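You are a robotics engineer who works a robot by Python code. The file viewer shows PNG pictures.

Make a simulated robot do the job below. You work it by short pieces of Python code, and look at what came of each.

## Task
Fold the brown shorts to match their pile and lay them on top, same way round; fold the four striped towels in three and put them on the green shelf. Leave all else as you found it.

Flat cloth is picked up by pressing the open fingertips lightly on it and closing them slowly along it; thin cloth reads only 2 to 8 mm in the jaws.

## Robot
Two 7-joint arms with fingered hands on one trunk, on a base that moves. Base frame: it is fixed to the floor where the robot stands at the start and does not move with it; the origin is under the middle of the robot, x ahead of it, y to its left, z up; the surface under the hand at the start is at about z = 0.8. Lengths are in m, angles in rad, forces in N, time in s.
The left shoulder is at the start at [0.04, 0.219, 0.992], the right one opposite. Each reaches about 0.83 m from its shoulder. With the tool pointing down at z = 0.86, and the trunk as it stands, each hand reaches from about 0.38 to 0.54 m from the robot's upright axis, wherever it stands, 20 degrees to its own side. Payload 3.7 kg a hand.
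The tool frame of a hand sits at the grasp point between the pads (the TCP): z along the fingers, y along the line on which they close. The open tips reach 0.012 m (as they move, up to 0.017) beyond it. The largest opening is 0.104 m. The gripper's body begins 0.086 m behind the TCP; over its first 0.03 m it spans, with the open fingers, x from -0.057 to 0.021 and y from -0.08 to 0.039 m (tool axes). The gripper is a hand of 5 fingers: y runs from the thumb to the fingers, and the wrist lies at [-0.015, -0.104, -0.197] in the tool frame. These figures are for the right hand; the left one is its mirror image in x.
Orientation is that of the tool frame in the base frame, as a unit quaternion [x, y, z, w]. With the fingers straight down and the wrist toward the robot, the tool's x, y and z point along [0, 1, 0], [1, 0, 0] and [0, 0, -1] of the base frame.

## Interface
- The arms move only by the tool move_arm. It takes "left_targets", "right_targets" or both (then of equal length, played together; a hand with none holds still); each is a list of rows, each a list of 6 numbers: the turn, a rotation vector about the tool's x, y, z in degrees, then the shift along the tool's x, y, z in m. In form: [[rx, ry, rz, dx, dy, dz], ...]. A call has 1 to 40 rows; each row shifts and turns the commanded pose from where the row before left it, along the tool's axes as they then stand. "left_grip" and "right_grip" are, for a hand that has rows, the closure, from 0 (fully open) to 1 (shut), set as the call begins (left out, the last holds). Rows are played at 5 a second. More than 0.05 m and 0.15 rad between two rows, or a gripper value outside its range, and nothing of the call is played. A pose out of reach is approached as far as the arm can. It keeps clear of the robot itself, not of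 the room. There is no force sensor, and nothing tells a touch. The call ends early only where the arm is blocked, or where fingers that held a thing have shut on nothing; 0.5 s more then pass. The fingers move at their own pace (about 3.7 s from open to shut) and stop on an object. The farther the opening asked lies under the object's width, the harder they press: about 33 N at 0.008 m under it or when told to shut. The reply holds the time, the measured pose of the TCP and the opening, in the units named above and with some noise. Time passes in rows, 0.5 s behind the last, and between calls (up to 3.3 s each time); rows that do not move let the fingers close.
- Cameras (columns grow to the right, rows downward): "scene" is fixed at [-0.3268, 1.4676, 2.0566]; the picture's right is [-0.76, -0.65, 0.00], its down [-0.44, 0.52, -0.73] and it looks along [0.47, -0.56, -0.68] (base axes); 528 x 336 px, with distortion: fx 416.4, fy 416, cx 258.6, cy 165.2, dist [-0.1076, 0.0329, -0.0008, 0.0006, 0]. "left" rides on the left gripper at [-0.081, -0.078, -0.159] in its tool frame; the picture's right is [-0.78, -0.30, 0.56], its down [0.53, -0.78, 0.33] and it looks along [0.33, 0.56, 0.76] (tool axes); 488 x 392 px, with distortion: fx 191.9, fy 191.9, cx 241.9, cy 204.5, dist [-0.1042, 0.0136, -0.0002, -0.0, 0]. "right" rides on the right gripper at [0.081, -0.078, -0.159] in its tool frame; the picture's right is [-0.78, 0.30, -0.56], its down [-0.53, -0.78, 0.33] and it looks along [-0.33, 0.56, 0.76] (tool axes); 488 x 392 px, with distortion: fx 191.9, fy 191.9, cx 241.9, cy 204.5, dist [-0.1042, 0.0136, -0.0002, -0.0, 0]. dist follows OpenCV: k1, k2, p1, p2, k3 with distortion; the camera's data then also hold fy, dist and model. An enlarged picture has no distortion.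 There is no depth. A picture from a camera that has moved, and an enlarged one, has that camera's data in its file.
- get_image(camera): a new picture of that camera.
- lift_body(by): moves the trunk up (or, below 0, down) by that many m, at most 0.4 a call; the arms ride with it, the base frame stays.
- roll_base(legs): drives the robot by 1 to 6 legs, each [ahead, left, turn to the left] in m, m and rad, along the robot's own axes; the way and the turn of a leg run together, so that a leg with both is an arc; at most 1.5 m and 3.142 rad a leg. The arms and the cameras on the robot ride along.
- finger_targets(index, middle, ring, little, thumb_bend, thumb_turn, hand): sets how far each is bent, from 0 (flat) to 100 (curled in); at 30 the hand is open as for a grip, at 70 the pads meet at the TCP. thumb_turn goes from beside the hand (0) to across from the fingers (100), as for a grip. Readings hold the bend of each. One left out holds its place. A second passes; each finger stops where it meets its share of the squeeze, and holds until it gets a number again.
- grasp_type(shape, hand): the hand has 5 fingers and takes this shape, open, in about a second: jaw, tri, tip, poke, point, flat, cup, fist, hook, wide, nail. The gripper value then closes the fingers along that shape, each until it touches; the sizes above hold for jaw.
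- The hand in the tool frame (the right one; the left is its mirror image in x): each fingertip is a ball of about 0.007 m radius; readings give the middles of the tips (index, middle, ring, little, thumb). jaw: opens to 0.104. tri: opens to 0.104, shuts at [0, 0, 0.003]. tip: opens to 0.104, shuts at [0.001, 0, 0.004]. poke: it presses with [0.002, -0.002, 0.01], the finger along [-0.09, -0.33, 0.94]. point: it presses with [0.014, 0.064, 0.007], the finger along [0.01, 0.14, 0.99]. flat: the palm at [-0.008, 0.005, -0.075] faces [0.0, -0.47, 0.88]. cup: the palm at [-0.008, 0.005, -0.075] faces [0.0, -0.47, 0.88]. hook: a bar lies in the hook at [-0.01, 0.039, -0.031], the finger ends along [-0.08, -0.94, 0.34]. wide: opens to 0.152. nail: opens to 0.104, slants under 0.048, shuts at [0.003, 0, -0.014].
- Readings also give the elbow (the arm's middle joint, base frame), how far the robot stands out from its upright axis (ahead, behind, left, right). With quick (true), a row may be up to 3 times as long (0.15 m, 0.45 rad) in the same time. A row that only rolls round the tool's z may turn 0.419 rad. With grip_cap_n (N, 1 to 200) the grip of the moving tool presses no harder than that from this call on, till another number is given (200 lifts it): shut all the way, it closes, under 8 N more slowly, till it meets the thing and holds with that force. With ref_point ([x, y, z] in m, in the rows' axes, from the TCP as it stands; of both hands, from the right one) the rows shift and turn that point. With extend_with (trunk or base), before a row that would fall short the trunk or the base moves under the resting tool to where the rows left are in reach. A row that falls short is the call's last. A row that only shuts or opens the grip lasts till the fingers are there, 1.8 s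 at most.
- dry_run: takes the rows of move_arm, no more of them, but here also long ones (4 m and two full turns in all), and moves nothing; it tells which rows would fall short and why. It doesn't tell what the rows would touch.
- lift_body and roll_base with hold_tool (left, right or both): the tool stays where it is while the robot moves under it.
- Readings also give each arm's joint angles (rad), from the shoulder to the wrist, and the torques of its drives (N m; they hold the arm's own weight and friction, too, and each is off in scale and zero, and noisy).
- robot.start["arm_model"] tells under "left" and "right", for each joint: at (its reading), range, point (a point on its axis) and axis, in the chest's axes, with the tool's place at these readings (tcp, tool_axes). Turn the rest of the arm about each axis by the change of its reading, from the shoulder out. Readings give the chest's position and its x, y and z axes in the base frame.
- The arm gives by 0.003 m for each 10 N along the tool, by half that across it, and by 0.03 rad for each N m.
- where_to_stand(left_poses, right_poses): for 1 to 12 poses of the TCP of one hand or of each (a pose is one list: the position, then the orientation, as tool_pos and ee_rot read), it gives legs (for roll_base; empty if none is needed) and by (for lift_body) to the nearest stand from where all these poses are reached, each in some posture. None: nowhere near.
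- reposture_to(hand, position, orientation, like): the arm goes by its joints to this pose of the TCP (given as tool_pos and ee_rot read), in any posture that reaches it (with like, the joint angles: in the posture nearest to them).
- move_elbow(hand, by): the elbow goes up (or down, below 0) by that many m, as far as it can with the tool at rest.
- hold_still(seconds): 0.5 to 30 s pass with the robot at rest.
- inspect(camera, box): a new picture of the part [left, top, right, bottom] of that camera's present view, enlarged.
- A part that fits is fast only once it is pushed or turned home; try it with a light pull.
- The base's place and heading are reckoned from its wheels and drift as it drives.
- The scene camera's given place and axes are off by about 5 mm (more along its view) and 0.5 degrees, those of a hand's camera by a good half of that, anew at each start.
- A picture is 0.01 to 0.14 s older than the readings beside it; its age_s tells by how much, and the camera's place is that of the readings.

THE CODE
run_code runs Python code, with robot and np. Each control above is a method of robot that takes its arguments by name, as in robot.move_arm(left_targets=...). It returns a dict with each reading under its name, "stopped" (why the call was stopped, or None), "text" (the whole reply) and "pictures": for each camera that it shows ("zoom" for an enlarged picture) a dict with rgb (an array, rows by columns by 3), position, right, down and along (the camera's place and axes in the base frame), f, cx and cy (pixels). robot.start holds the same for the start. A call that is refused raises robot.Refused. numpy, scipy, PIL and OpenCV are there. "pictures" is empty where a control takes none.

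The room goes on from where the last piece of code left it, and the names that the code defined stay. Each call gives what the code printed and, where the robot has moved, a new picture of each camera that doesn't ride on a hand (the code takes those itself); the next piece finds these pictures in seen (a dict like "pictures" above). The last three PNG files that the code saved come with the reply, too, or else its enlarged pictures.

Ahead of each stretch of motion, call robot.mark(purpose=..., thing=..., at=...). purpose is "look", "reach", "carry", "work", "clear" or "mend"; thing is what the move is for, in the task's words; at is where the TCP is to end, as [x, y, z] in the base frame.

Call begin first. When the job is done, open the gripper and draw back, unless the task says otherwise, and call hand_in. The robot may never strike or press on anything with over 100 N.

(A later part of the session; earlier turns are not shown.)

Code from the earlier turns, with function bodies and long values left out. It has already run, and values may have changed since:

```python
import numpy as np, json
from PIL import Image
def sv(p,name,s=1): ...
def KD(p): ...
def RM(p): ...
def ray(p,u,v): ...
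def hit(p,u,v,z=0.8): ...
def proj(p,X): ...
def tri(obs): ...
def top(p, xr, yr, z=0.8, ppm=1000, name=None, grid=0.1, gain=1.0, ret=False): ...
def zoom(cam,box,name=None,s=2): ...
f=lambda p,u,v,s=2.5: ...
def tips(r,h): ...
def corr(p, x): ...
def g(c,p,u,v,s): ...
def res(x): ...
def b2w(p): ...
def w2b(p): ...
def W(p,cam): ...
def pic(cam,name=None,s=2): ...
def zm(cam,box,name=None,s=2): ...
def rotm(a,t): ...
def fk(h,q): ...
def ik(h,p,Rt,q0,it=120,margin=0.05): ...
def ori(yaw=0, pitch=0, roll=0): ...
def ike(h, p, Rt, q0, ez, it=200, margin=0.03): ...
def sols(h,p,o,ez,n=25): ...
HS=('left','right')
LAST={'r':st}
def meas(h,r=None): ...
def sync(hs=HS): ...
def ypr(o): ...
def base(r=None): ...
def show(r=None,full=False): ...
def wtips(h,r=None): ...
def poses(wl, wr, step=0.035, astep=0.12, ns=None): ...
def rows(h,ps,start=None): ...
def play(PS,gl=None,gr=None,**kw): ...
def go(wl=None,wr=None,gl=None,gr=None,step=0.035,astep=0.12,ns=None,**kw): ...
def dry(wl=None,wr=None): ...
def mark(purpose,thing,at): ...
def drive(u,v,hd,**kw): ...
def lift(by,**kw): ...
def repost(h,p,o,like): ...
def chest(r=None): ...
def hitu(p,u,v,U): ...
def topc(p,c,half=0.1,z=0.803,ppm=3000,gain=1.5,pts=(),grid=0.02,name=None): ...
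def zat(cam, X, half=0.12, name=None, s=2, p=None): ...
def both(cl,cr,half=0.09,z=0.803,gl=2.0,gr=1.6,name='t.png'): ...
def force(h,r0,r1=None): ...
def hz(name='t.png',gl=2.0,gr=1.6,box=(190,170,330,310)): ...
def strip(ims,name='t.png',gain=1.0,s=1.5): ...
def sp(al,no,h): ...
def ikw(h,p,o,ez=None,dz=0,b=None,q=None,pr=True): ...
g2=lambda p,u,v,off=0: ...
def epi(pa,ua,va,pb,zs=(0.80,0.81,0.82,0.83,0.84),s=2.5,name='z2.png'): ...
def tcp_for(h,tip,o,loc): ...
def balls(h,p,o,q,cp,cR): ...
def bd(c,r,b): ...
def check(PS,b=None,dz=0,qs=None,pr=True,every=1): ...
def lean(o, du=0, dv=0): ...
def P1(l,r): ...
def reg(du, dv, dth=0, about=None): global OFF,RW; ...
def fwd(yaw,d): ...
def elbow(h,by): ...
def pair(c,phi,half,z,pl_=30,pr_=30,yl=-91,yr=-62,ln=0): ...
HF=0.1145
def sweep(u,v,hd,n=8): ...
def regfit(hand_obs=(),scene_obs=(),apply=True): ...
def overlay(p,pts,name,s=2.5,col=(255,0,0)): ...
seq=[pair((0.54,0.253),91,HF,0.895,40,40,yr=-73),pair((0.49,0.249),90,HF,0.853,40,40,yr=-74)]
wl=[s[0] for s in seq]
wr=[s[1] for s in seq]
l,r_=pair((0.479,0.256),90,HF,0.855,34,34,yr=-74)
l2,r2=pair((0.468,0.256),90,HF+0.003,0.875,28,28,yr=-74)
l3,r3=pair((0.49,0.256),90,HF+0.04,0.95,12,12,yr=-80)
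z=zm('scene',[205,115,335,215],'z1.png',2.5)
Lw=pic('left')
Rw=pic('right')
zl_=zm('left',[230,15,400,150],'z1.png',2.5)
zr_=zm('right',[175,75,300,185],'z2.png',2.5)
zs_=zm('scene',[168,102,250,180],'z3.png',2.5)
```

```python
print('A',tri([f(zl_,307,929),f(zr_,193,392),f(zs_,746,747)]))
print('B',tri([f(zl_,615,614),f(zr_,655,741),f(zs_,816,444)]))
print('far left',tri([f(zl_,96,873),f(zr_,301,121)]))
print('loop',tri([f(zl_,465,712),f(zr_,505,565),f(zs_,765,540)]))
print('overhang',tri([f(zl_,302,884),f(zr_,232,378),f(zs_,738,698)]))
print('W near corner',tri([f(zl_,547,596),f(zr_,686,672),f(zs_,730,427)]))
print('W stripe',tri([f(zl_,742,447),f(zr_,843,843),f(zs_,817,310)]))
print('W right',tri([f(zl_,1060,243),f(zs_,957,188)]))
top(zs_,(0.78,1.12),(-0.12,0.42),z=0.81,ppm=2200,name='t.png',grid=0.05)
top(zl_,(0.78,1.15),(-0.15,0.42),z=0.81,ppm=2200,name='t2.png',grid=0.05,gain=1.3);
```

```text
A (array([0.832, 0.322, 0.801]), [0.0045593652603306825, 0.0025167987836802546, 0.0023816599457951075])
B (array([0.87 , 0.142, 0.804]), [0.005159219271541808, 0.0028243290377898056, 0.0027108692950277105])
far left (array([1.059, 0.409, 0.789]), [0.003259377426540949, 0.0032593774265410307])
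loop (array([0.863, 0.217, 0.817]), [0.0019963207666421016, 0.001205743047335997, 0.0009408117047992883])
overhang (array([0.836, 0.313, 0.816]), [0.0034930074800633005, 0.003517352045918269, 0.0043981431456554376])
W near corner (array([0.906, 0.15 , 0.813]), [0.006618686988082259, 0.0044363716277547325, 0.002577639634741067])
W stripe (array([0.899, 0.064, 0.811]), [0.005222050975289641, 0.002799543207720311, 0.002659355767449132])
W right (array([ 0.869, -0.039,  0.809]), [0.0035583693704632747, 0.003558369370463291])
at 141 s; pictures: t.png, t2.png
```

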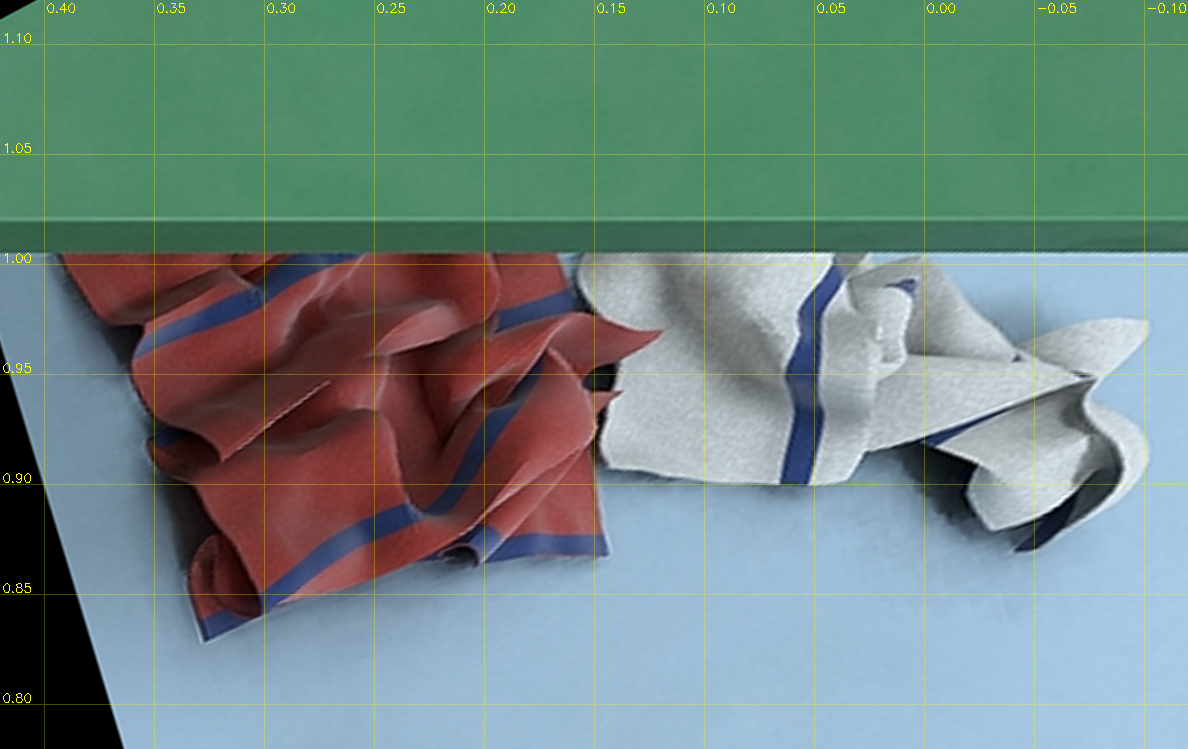

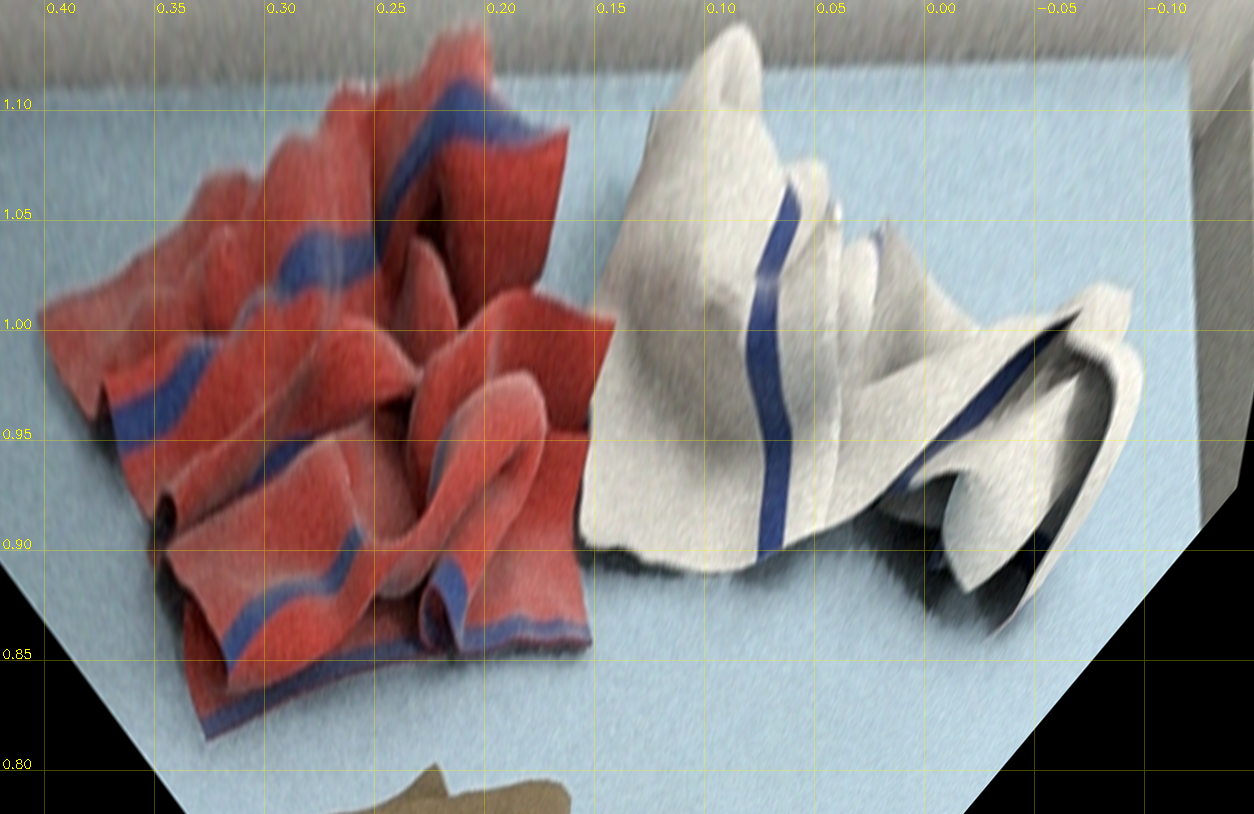

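```python
def shape(h,s):
    r=robot.grasp_type(shape=s,hand=h); LAST['r']=r; return r
mark('reach','red striped towel',(0.848,0.306,0.81))
sweep(0.265,0.235,0)
r=drive(0.265,0.235,0); show()
shape('left','tip'); shape('right','tip'); show(full=True)
wl=[((0.80,0.35,0.90),ori(-25,8)),((0.835,0.312,0.865),ori(-50,0))]; wr=[((0.82,0.13,0.91),ori(35,8)),((0.882,0.168,0.865),ori(62,0))]
check(poses(wl,wr),pr=2); dry(wl,wr)
Lw=pic('left'); Rw=pic('right'); strip([Lw['rgb'],Rw['rgb']],'t.png',gain=1.2)
```

```text
{'shelf': (0.07, 'left', 'palm', 1.0), 'wall': (0.337, 'left', 'fing', 1.0), 'table': (0.099, 'left', 'elbow', 0.625), 'chest': (np.float64(0.06), 1.0)}
t 143.3 stopped None base [ 0.263  0.231 -0.699] chest z 0.9925
  left [0.762 0.396 0.95 ] ypr [-2.2 11.9 -0.2] open 0.0473 err [0. 0. 0.] elb [0.551 0.652 0.959] q [ 1.38  0.74 -0.85  2.11  0.91 -1.78  0.99]
  right [0.755 0.088 0.948] ypr [ 8.9 11.9  0. ] open 0.0479 err [0. 0. 0.] elb [ 0.5   -0.217  1.089] q [ 2.03  0.87 -1.65  2.1   1.19 -1.26  1.17]
t 145.1 stopped None base [ 0.264  0.231 -0.699] chest z 0.9925
  left [0.761 0.396 0.951] ypr [-2.2 12.  -0.1] open 0.1036 err [-1.  -0.   0.7] elb [0.551 0.653 0.959] q [ 1.38  0.74 -0.84  2.11  0.91 -1.78  0.99]
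     tq [11.9, 0.68, 6.41, -0.34, -0.69, 0.35, 0.0] bend [30.0, 93.0, 95.0, 96.0, 30.0, 97.0] 
     tips [[-0.0011, 0.0577, 0.0019], [0.0088, -0.0033, -0.0464], [0.0251, -0.0074, -0.0554], [0.036, -0.0077, -0.0616], [-0.0002, -0.0596, 0.0021]]
  right [0.755 0.088 0.948] ypr [ 8.9 12.   0.1] open 0.0969 err [-0.5 -0.2  0.3] elb [ 0.5   -0.218  1.089] q [ 2.03  0.87 -1.65  2.1   1.19 -1.26  1.17]
     tq [11.09, -3.33, 6.26, -3.3, -0.85, 0.32, -0.19] bend [31.0, 92.0, 94.0, 93.0, 33.0, 96.0] 
     tips [[-0.0001, 0.0593, 0.0018], [-0.0093, -0.0038, -0.0454], [-0.0245, -0.007, -0.0527], [-0.0364, -0.0087, -0.0563], [-0.0006, -0.0596, 0.0022]]
   {'shelf': (0.013, 'left', 'wrist', 8), 'wall': (0.195, 'right', 'fing', 8), 'table': (0.071, 'left', 'elbow', 5), 'self': (0.044, 'fing', 'fing', 8)} ik {'left': 0.0, 'right': 0.0002}
      left [ 1.27  0.5  -0.93  1.48  0.93 -1.69 -0.03] [ 1.34  0.74 -0.85  2.06  1.29 -1.39  0.89]
      right [ 1.68  0.38 -1.66  1.04  1.22 -1.16 -0.48] [ 1.98  0.84 -1.54  2.02  1.9  -0.92  1.03]
every row is in reach
at 145 s; pictures: scene, t.png
```

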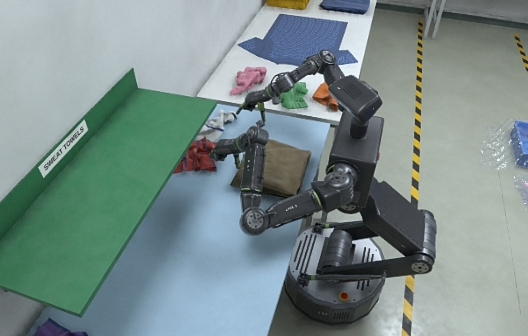

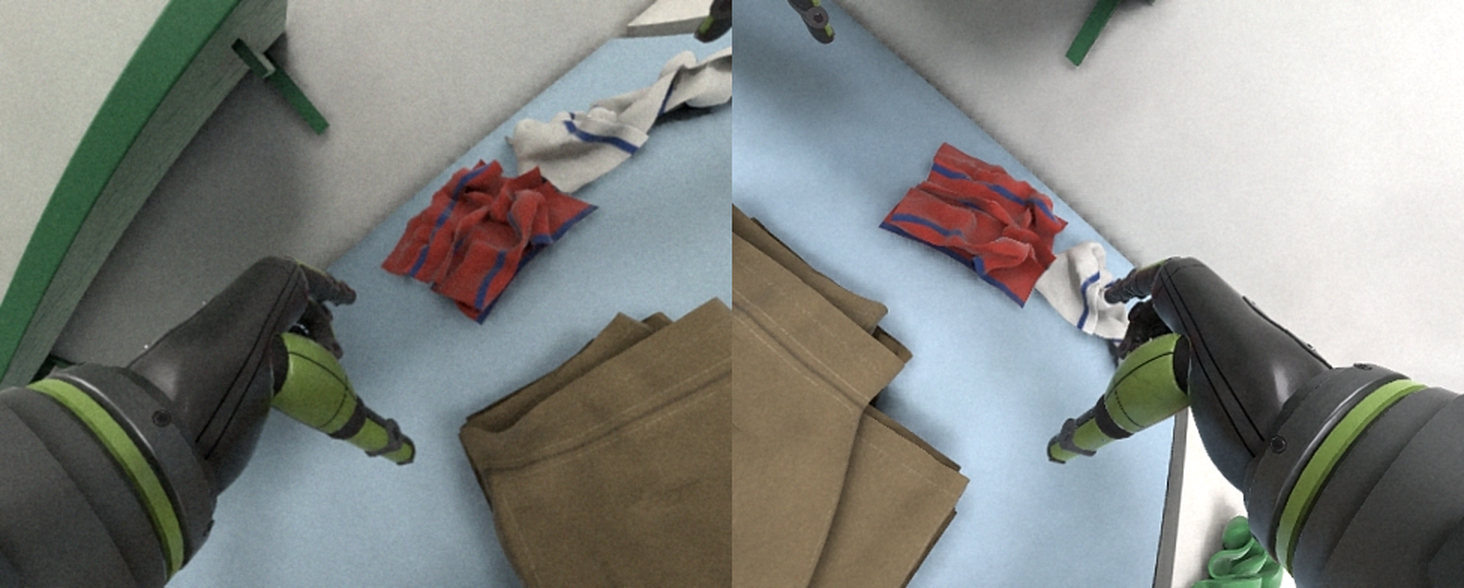

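```python
wl=[((0.80,0.36,0.90),ori(-25,12)),((0.826,0.314,0.846),ori(-48,3))]; wr=[((0.82,0.13,0.91),ori(35,8)),((0.880,0.166,0.850),ori(62,0))]
check(poses(wl,wr))
r=go(wl,wr,gl=0.68,gr=0.68,step=0.016,astep=0.09); show(full=True)
both((0.85,0.30),(0.885,0.17),half=0.07,z=0.803,gl=1.6,gr=1.1)
hz(gl=1.6,gr=1.1,box=(180,170,340,330),name='t2.png')
```

```text
{'shelf': (0.044, 'left', 'wrist', 8), 'wall': (0.197, 'right', 'fing', 8), 'table': (0.058, 'left', 'elbow', 8), 'self': (0.053, 'fing', 'fing', 8)} ik {'left': 0.0, 'right': 0.0002}
t 150.1 stopped None base [ 0.264  0.231 -0.699] chest z 0.9926
  left [0.825 0.314 0.847] ypr [-47.8   3.1   0. ] open 0.0342 err [-1.2 -0.4  0.7] elb [0.575 0.604 0.915] q [ 1.24  0.56 -0.92  1.6   1.24 -1.33  0.05]
     tq [13.57, 0.77, 7.49, 1.64, 0.03, 0.59, -0.11] bend [57.0, 93.0, 95.0, 96.0, 57.0, 100.0] 
     tips [[-0.001, 0.0243, 0.0038], [0.0089, -0.0044, -0.0465], [0.0251, -0.0074, -0.0554], [0.0369, -0.0075, -0.0612], [0.0006, -0.0248, 0.0029]]
  right [0.88  0.166 0.851] ypr [62.   0.  -0.2] open 0.0344 err [-0.4 -0.3  0.6] elb [ 0.6   -0.098  1.018] q [ 1.65  0.41 -1.52  1.09  1.87 -1.09 -0.47]
     tq [17.18, -0.91, 6.13, -1.18, 0.12, 0.69, -0.15] bend [57.0, 93.0, 95.0, 96.0, 57.0, 100.0] 
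     tips [[0.0006, 0.0246, 0.0038], [-0.0083, -0.0035, -0.0465], [-0.025, -0.0071, -0.0546], [-0.0362, -0.0083, -0.0625], [-0.0009, -0.0236, 0.0027]]
at 150 s; pictures: scene, t.png, t2.png
```

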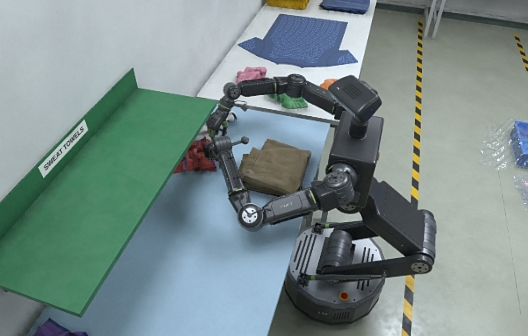

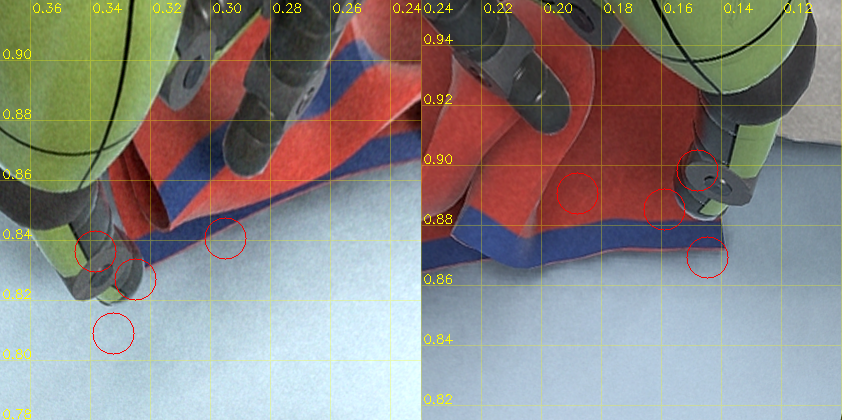

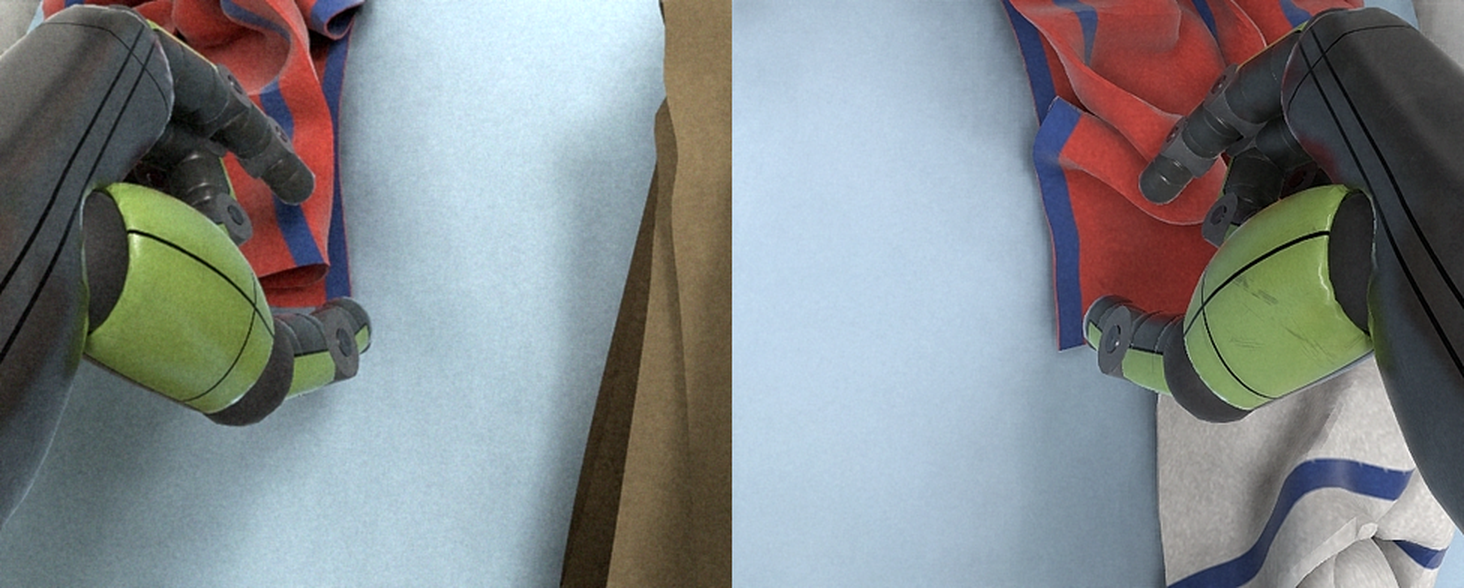

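```python
def both(cl,cr,half=0.09,z=0.803,gl=2.0,gr=1.6,name='t.png',ppm=4000):
    ims=[]
    for h,c,g_ in (('left',cl,gl),('right',cr,gr)):
        if c is None: continue
        idx=[0,4] if LAST['r'][h+'_shape']=='tip' else [0,1,2,4]
        ims.append(topc(zat(h,[c[0],c[1],z],half),c,half,z,gain=g_,pts=wtips(h)[idx],ppm=ppm))
    n=min(i.shape[0] for i in ims); Image.fromarray(np.hstack([i[:n] for i in ims])).save(name)
wl=[((0.818,0.308,0.8215),ori(-52,0)),((0.851,0.304,0.8215),ori(-50,0))]
wr=[((0.886,0.168,0.835),ori(66,0)),((0.888,0.168,0.824),ori(68,0))]
r0=go(wl,wr,gl=0.73,gr=0.73,step=0.007); show()
both((0.85,0.30),(0.885,0.17),half=0.07,z=0.803,gl=1.6,gr=1.1)
hz(gl=1.6,gr=1.1,box=(180,170,340,330),name='t2.png')
```

```text
t 152.8 stopped None base [ 0.264  0.231 -0.699] chest z 0.9927
  left [0.851 0.304 0.822] ypr [-50.2   0.2  -0.1] open 0.0269 err [-0.3 -0.3  0.3] elb [0.588 0.577 0.914] q [ 1.26  0.47 -0.96  1.42  1.24 -1.32 -0.08]
  right [0.888 0.168 0.824] ypr [67.8 -0.1 -0.1] open 0.0291 err [ 0.4 -0.3  0.2] elb [ 0.607 -0.081  1.   ] q [ 1.59  0.35 -1.48  0.96  1.9  -1.13 -0.66]
at 153 s; pictures: scene, t.png, t2.png
```

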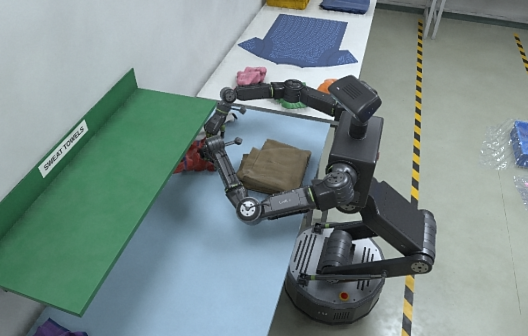

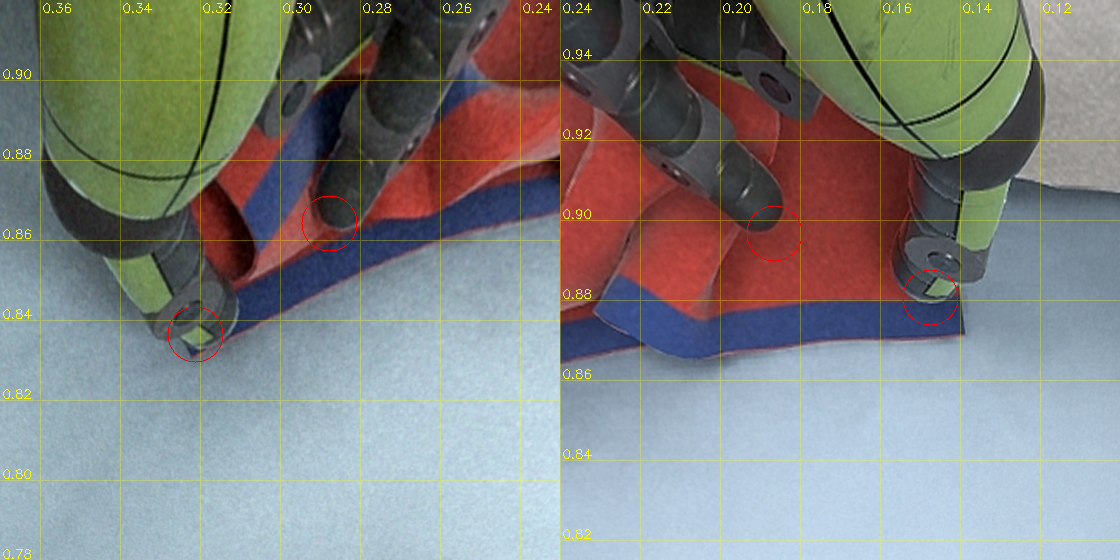

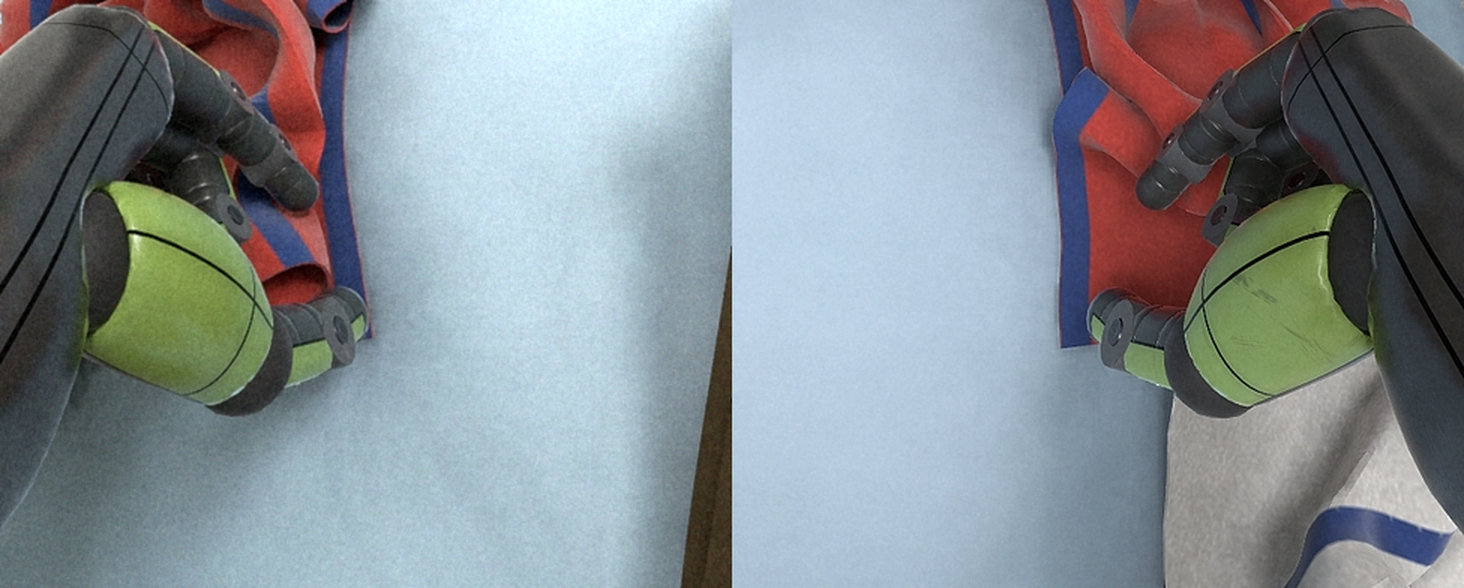

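```python
wl=[((0.866,0.324,0.8205),ori(-52,0)),((0.851,0.302,0.822),ori(-56,0.5))]
wr=[(None,None),((0.886,0.166,0.822),ori(68,1))]
r0=go(wl,wr,step=0.007)
r=go([((0.851,0.302,0.812),ori(-56,1))],[((0.886,0.166,0.812),ori(68,1))],step=0.004); show()
for h in HS: print(h,force(h,r0),wtips(h)[[0,4],2])
both((0.85,0.30),(0.885,0.17),half=0.07,z=0.803,gl=1.6,gr=1.1)
hz(gl=1.6,gr=1.1,box=(180,170,340,330),name='t2.png')
```

```text
t 156.1 stopped None base [ 0.264  0.231 -0.699] chest z 0.9926
  left [0.85  0.302 0.815] ypr [-56.    1.2   0. ] open 0.0277 err [-0.8  0.1  2.7] elb [0.587 0.575 0.909] q [ 1.24  0.46 -0.94  1.38  1.3  -1.3  -0.22]
  right [0.886 0.165 0.815] ypr [67.8  0.9 -0.1] open 0.028 err [ 0.4 -1.2  3.2] elb [ 0.604 -0.089  0.992] q [ 1.56  0.38 -1.47  0.99  1.9  -1.1  -0.66]
left [0.535 0.555 3.22 ] [0.811 0.812]
right [-0.198 -0.1    3.664] [0.812 0.811]
at 156 s; pictures: scene, t.png, t2.png
```

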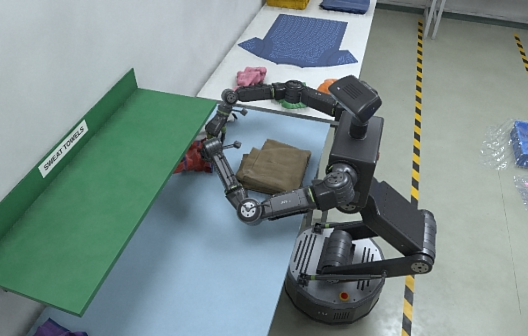

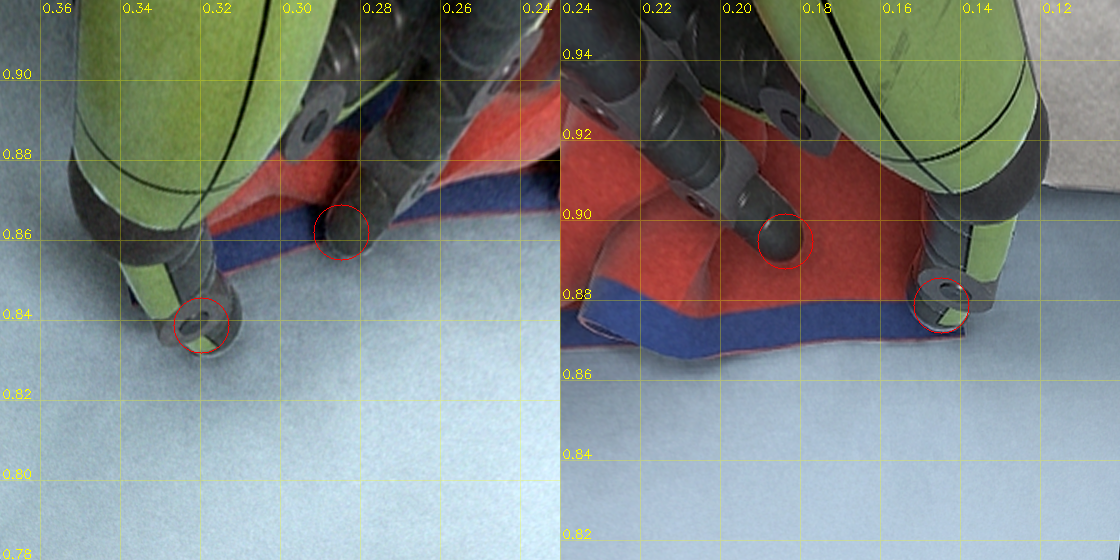

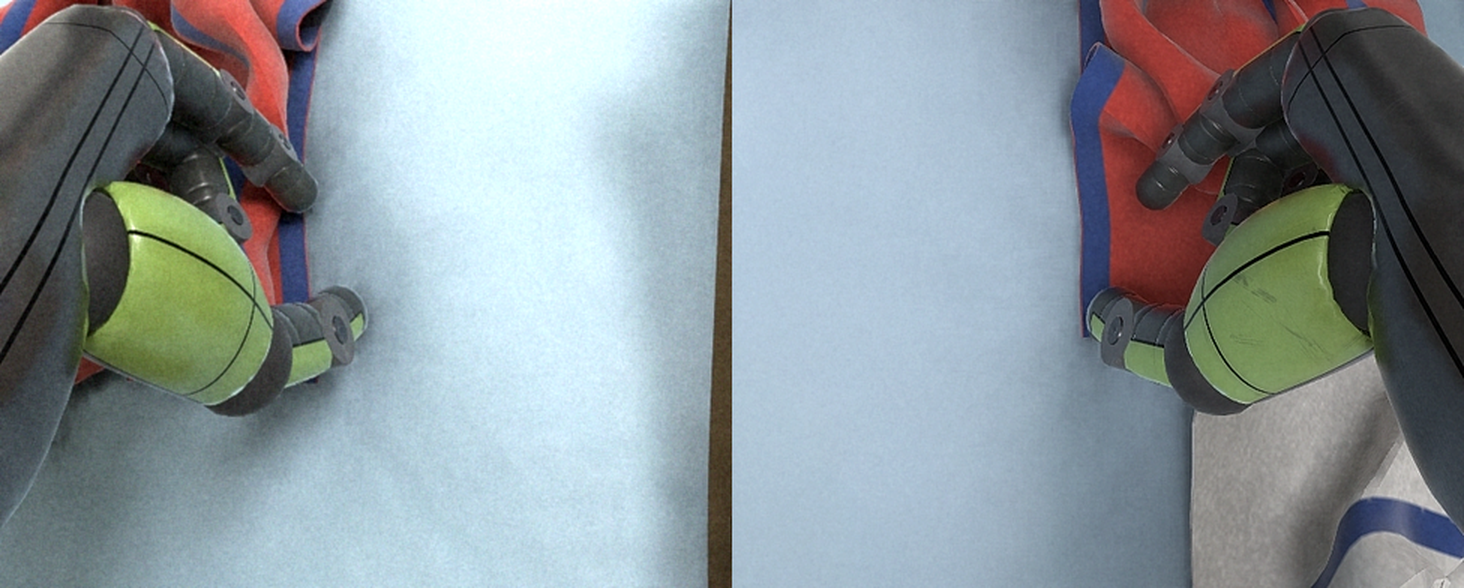

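```python
mark('work','red striped towel',(0.861,0.314,0.812))
r=go([((0.853,0.305,0.824),ori(-58,1)),((0.861,0.314,0.823),ori(-65,1)),((0.861,0.314,0.811),ori(-65,1))],None,step=0.006)
both((0.85,0.30),None,half=0.07,z=0.803,gl=1.6,gr=1.1)
r=go([((0.861,0.314,0.811),ori(-65,5))],[((0.886,0.166,0.811),ori(68,5))],gl=1,gr=1,ns=[7]); show(full=True)
hz(gl=1.6,gr=1.1,box=(200,190,310,300),name='t2.png')
```

```text
t 160.0 stopped None base [ 0.264  0.231 -0.699] chest z 0.9926
  left [0.861 0.314 0.816] ypr [-65.2   5.1   0.4] open 0.0 err [-0.5 -0.2  4.9] elb [0.586 0.577 0.908] q [ 1.23  0.47 -0.91  1.28  1.45 -1.28 -0.5 ]
     tq [12.41, 0.58, 4.14, 1.62, 0.01, 0.29, -0.19] bend [69.0, 93.0, 95.0, 96.0, 70.0, 100.0] 
     tips [[-0.0021, 0.0022, 0.0041], [0.0089, -0.0044, -0.0465], [0.0252, -0.007, -0.0558], [0.036, -0.0086, -0.0619], [0.0008, -0.0049, 0.004]]
  right [0.886 0.166 0.816] ypr [67.8  5.2 -0.3] open 0.0 err [-0.4 -0.2  5.3] elb [ 0.6   -0.102  0.987] q [ 1.54  0.42 -1.47  1.04  1.94 -1.03 -0.69]
     tq [13.54, -1.66, 4.59, -0.79, 0.08, 0.34, -0.26] bend [68.0, 93.0, 95.0, 96.0, 70.0, 100.0] 
     tips [[0.0021, 0.0043, 0.0038], [-0.0083, -0.0035, -0.0465], [-0.025, -0.0065, -0.0558], [-0.0362, -0.0083, -0.0625], [-0.0014, -0.007, 0.0039]]
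at 160 s; pictures: scene, t.png, t2.png
```

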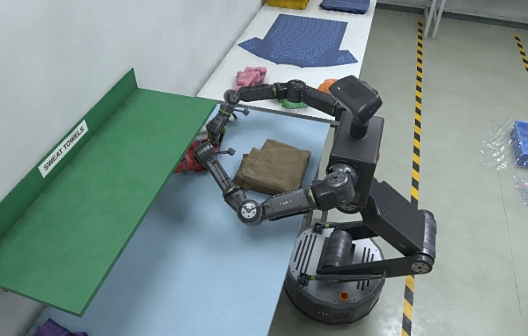

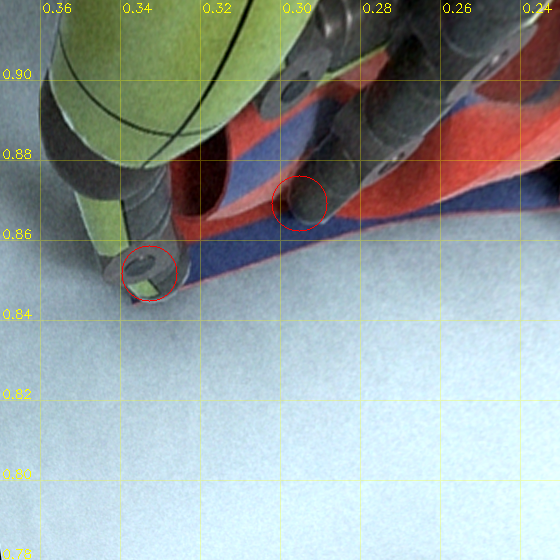

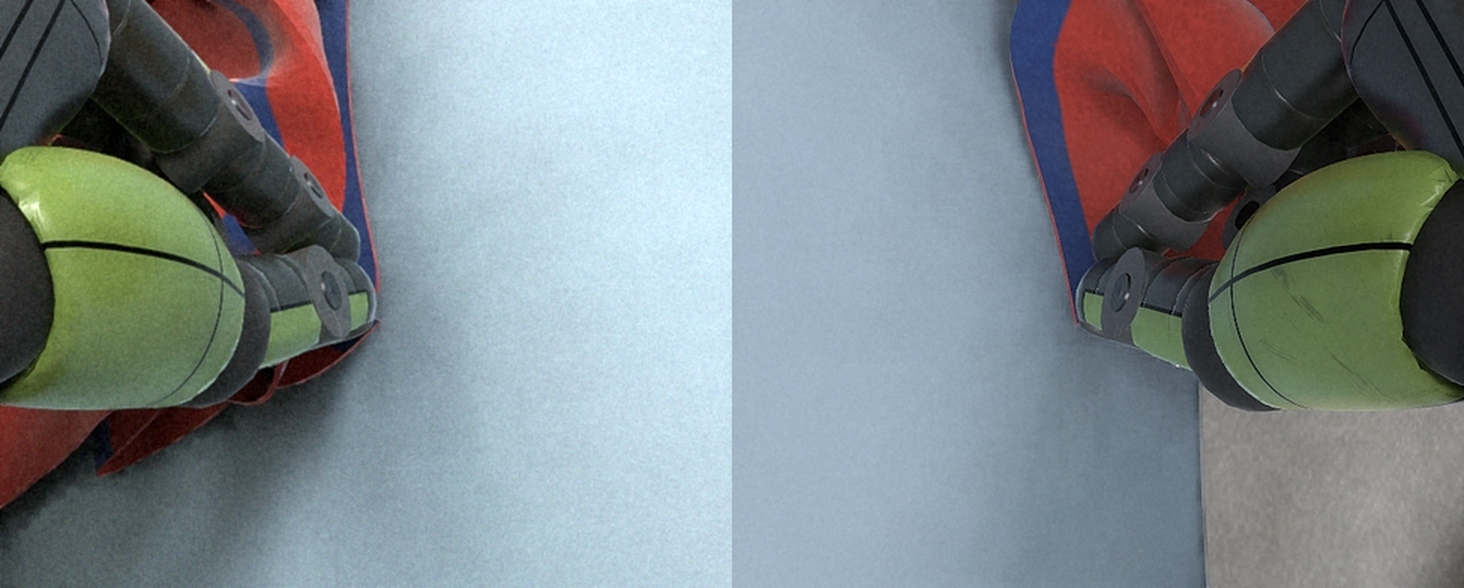

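```python
mark('mend','red striped towel',(0.861,0.314,0.809))
r=go([(None,ori(-65,4))],[(None,ori(68,4))],gl=0.7,gr=0.7,ns=[6])
r=go([((0.861,0.314,0.808),ori(-65,-0.3))],[((0.886,0.166,0.808),ori(68,-0.3))],ns=[2]); show(full=True)
for h in HS: print(h,force(h,r0),wtips(h)[[0,4],2])
def hp(box=(205,200,300,295)):
    return zm('left',box)['rgb']*1.6, zm('right',(488-box[2],box[1],488-box[0],box[3]))['rgb']*1.1
a=hp()
r=go([(None,None)],[(None,None)],gl=0.8,gr=0.8,ns=[2]); 
for h in HS: print(h,force(h,r0),wtips(h)[[0,4],2],r[h+'_opening'])
b=hp()
def grid2(rows_,name='t.png',s=1.3):
    im=np.clip(np.vstack([np.hstack(x) for x in rows_]),0,255).astype(np.uint8); Image.fromarray(im).resize((int(im.shape[1]*s),int(im.shape[0]*s)),Image.LANCZOS).save(name)
grid2([a,b])
```

```text
t 162.6 stopped None base [ 0.264  0.231 -0.699] chest z 0.9926
  left [0.861 0.312 0.815] ypr [-65.2   0.    0.4] open 0.0314 err [-0.5 -1.5  7.3] elb [0.595 0.565 0.92 ] q [ 1.28  0.43 -0.95  1.22  1.42 -1.35 -0.48]
     tq [10.53, 1.45, 3.11, 1.73, -0.29, -0.41, -0.24] bend [58.0, 93.0, 95.0, 96.0, 58.0, 100.0] 
     tips [[0.0002, 0.022, 0.0041], [0.0089, -0.0044, -0.0465], [0.0246, -0.0083, -0.0546], [0.036, -0.0086, -0.0619], [-0.0008, -0.0253, 0.0024]]
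  right [0.886 0.166 0.815] ypr [68.1 -0.5 -0.2] open 0.0353 err [-0.1  0.4  6.6] elb [ 0.606 -0.082  0.996] q [ 1.58  0.36 -1.5   0.96  1.91 -1.11 -0.67]
     tq [12.83, 0.08, 3.33, -0.98, -0.32, -0.12, -0.32] bend [58.0, 93.0, 95.0, 96.0, 57.0, 100.0] 
     tips [[-0.0003, 0.0223, 0.0028], [-0.0091, -0.0039, -0.0474], [-0.0243, -0.0066, -0.0549], [-0.0378, -0.0086, -0.062], [0.0009, -0.0265, 0.0028]]
left [ 0.896 -0.696  8.824] [0.811 0.813]
right [-0.019  1.523  7.975] [0.812 0.812]
left [-0.623 -0.144  7.408] [0.811 0.813] 0.0084
right [-0.342  0.461  8.885] [0.811 0.812] 0.0328
at 168 s; pictures: scene, t.png
```

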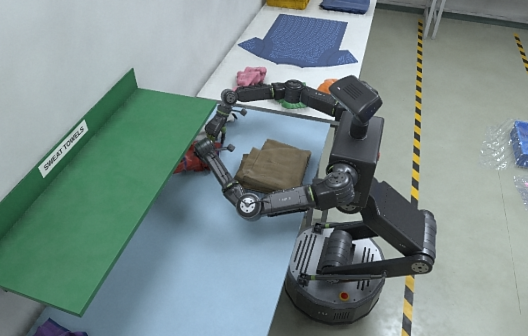

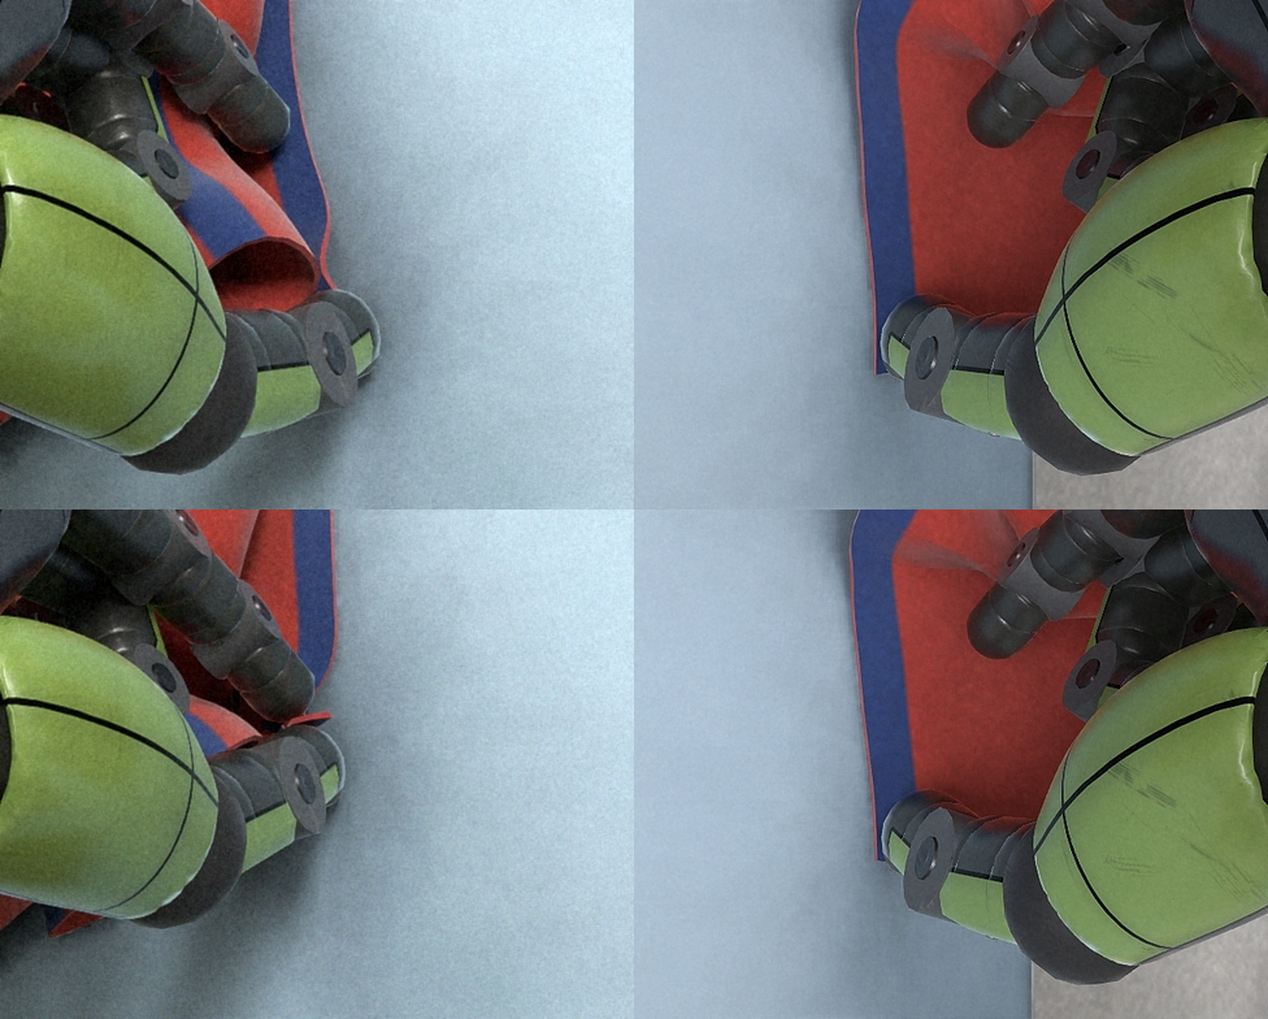

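```python
r=go([((0.861,0.314,0.811),None)],[((0.886,0.166,0.8105),None)],gl=1,gr=1,ns=[6]); show(full=True)
a=hp(); grid2([a],s=1.5)
```

```text
t 174.5 stopped None base [ 0.264  0.231 -0.699] chest z 0.9923
  left [0.86  0.313 0.814] ypr [-65.3  -0.1   0.3] open 0.005 err [-0.6 -0.5  3. ] elb [0.595 0.565 0.92 ] q [ 1.28  0.43 -0.95  1.23  1.42 -1.35 -0.48]
     tq [13.29, 0.97, 5.0, 2.07, -0.01, 0.05, -0.06] bend [70.0, 100.0, 100.0, 100.0, 68.0, 100.0] 
     tips [[-0.0014, 0.0061, 0.0029], [0.0083, -0.0028, -0.0572], [0.0247, -0.0049, -0.0647], [0.0371, -0.0061, -0.07], [-0.0009, -0.0081, 0.0017]]
  right [0.886 0.166 0.815] ypr [68.  -0.2 -0.2] open 0.0311 err [-0.2  0.1  4.4] elb [ 0.606 -0.084  0.996] q [ 1.58  0.36 -1.5   0.97  1.91 -1.11 -0.67]
     tq [14.32, -0.82, 3.99, -0.2, -0.02, 0.0, -0.17] bend [57.0, 93.0, 95.0, 96.0, 58.0, 100.0] 
     tips [[0.0003, 0.0235, 0.004], [-0.0091, -0.0039, -0.0474], [-0.0243, -0.0066, -0.0549], [-0.0378, -0.0086, -0.062], [0.0004, -0.0226, 0.0033]]
at 175 s; pictures: scene, t.png
```

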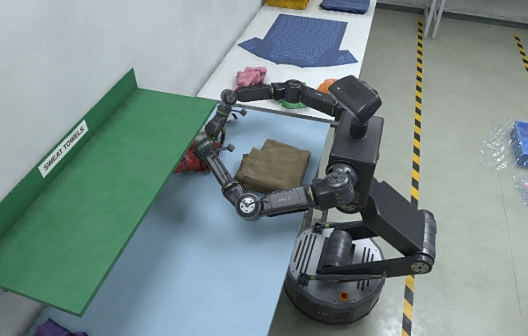

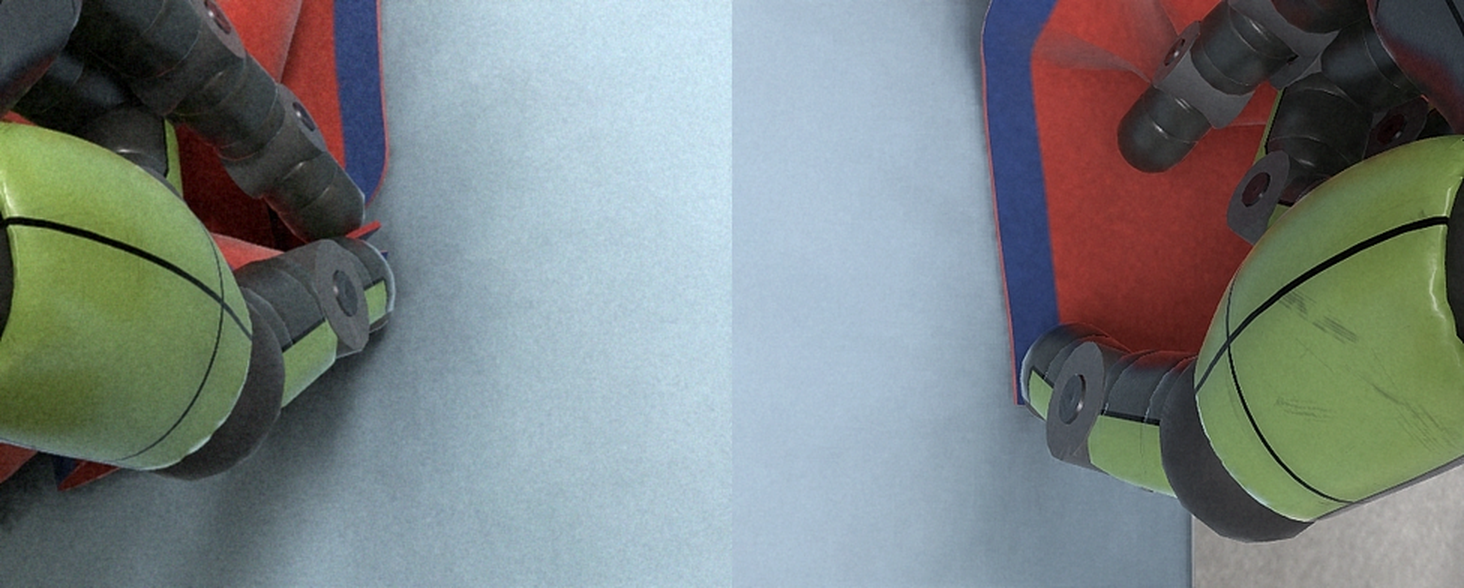

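```python
r=go(None,[((0.886,0.166,0.8132),None)],gr=1,ns=[4]); show(full=True); print(force('right',r0))
a=hp(); grid2([a],s=1.5)
```

```text
t 175.6 stopped None base [ 0.264  0.231 -0.699] chest z 0.9923
  left [0.861 0.313 0.814] ypr [-65.3  -0.1   0.3] open 0.005 err [-0.5 -0.5  3. ] elb [0.594 0.565 0.92 ] q [ 1.28  0.43 -0.95  1.23  1.42 -1.35 -0.48]
     tq [12.95, 1.48, 4.83, 2.2, 0.01, 0.11, -0.07] bend [70.0, 100.0, 100.0, 100.0, 68.0, 100.0] 
     tips [[-0.0014, 0.0061, 0.0029], [0.0083, -0.0028, -0.0572], [0.0247, -0.0049, -0.0647], [0.0371, -0.0061, -0.07], [-0.0009, -0.0081, 0.0017]]
  right [0.885 0.166 0.815] ypr [68.  -0.5 -0.1] open 0.0325 err [-0.8 -0.4  1.6] elb [ 0.606 -0.084  0.996] q [ 1.58  0.36 -1.5   0.98  1.91 -1.11 -0.66]
     tq [16.84, -0.72, 5.21, -0.52, 0.17, 0.25, -0.15] bend [58.0, 93.0, 95.0, 96.0, 58.0, 100.0] 
     tips [[0.0003, 0.0221, 0.0039], [-0.0091, -0.0039, -0.0474], [-0.0243, -0.0066, -0.0549], [-0.0378, -0.0086, -0.062], [-0.0014, -0.0229, 0.0033]]
[0.601 0.99  1.567]
at 176 s; pictures: scene, t.png
```

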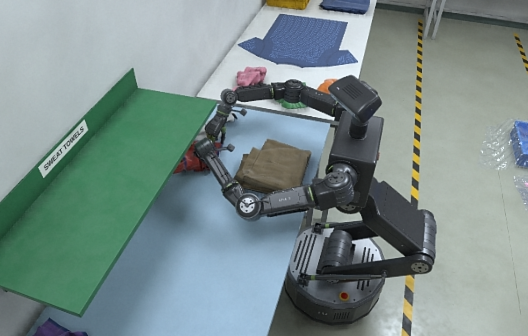

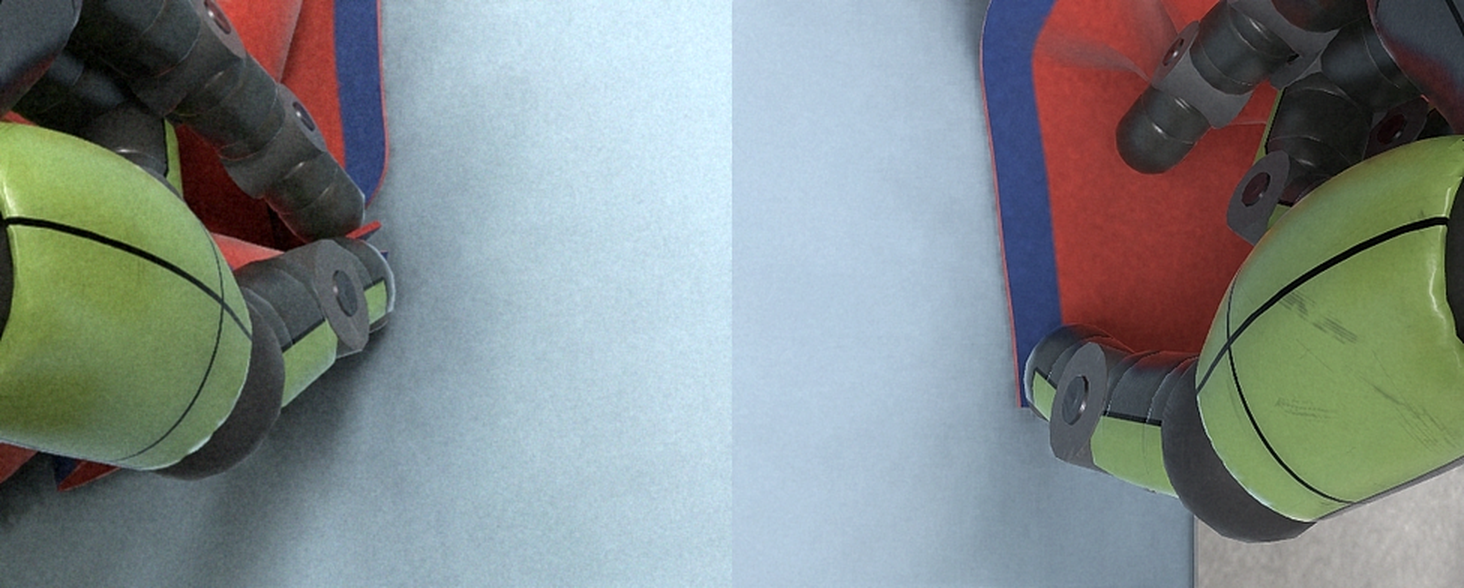

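```python
def fing(h,**kw):
    r=robot.finger_targets(hand=h,**kw); LAST['r']=r; return r
r=go(None,[((0.886,0.166,0.812),None)],ns=[1])
r=fing('right',index=72,thumb_bend=72); show(full=True); print(force('right',r0))
a=hp(); grid2([a],s=1.5)
```

```text
t 177.3 stopped None base [ 0.264  0.231 -0.699] chest z 0.9923
  left [0.86  0.313 0.814] ypr [-65.3  -0.1   0.3] open 0.005 err [-0.6 -0.5  3. ] elb [0.594 0.565 0.92 ] q [ 1.28  0.43 -0.95  1.23  1.42 -1.35 -0.48]
     tq [13.59, 0.03, 4.97, 1.87, 0.04, -0.04, -0.12] bend [70.0, 100.0, 100.0, 100.0, 68.0, 100.0] 
     tips [[-0.0014, 0.0061, 0.0029], [0.0083, -0.0028, -0.0572], [0.0247, -0.0049, -0.0647], [0.0371, -0.0061, -0.07], [-0.0009, -0.0081, 0.0017]]
  right [0.886 0.165 0.815] ypr [68.  -0.5 -0.1] open 0.0 err [-0.4 -0.6  2.5] elb [ 0.607 -0.083  0.996] q [ 1.58  0.36 -1.5   0.97  1.91 -1.11 -0.67]
     tq [15.97, -0.49, 5.03, -0.66, -0.01, 0.4, -0.18] bend [71.0, 93.0, 95.0, 96.0, 71.0, 100.0] 
     tips [[0.0078, 0.0071, 0.0027], [-0.0091, -0.0039, -0.0474], [-0.0243, -0.0066, -0.0549], [-0.0378, -0.0086, -0.062], [0.0017, -0.0066, 0.0031]]
[-0.554  0.737  3.087]
at 177 s; pictures: scene, t.png
```

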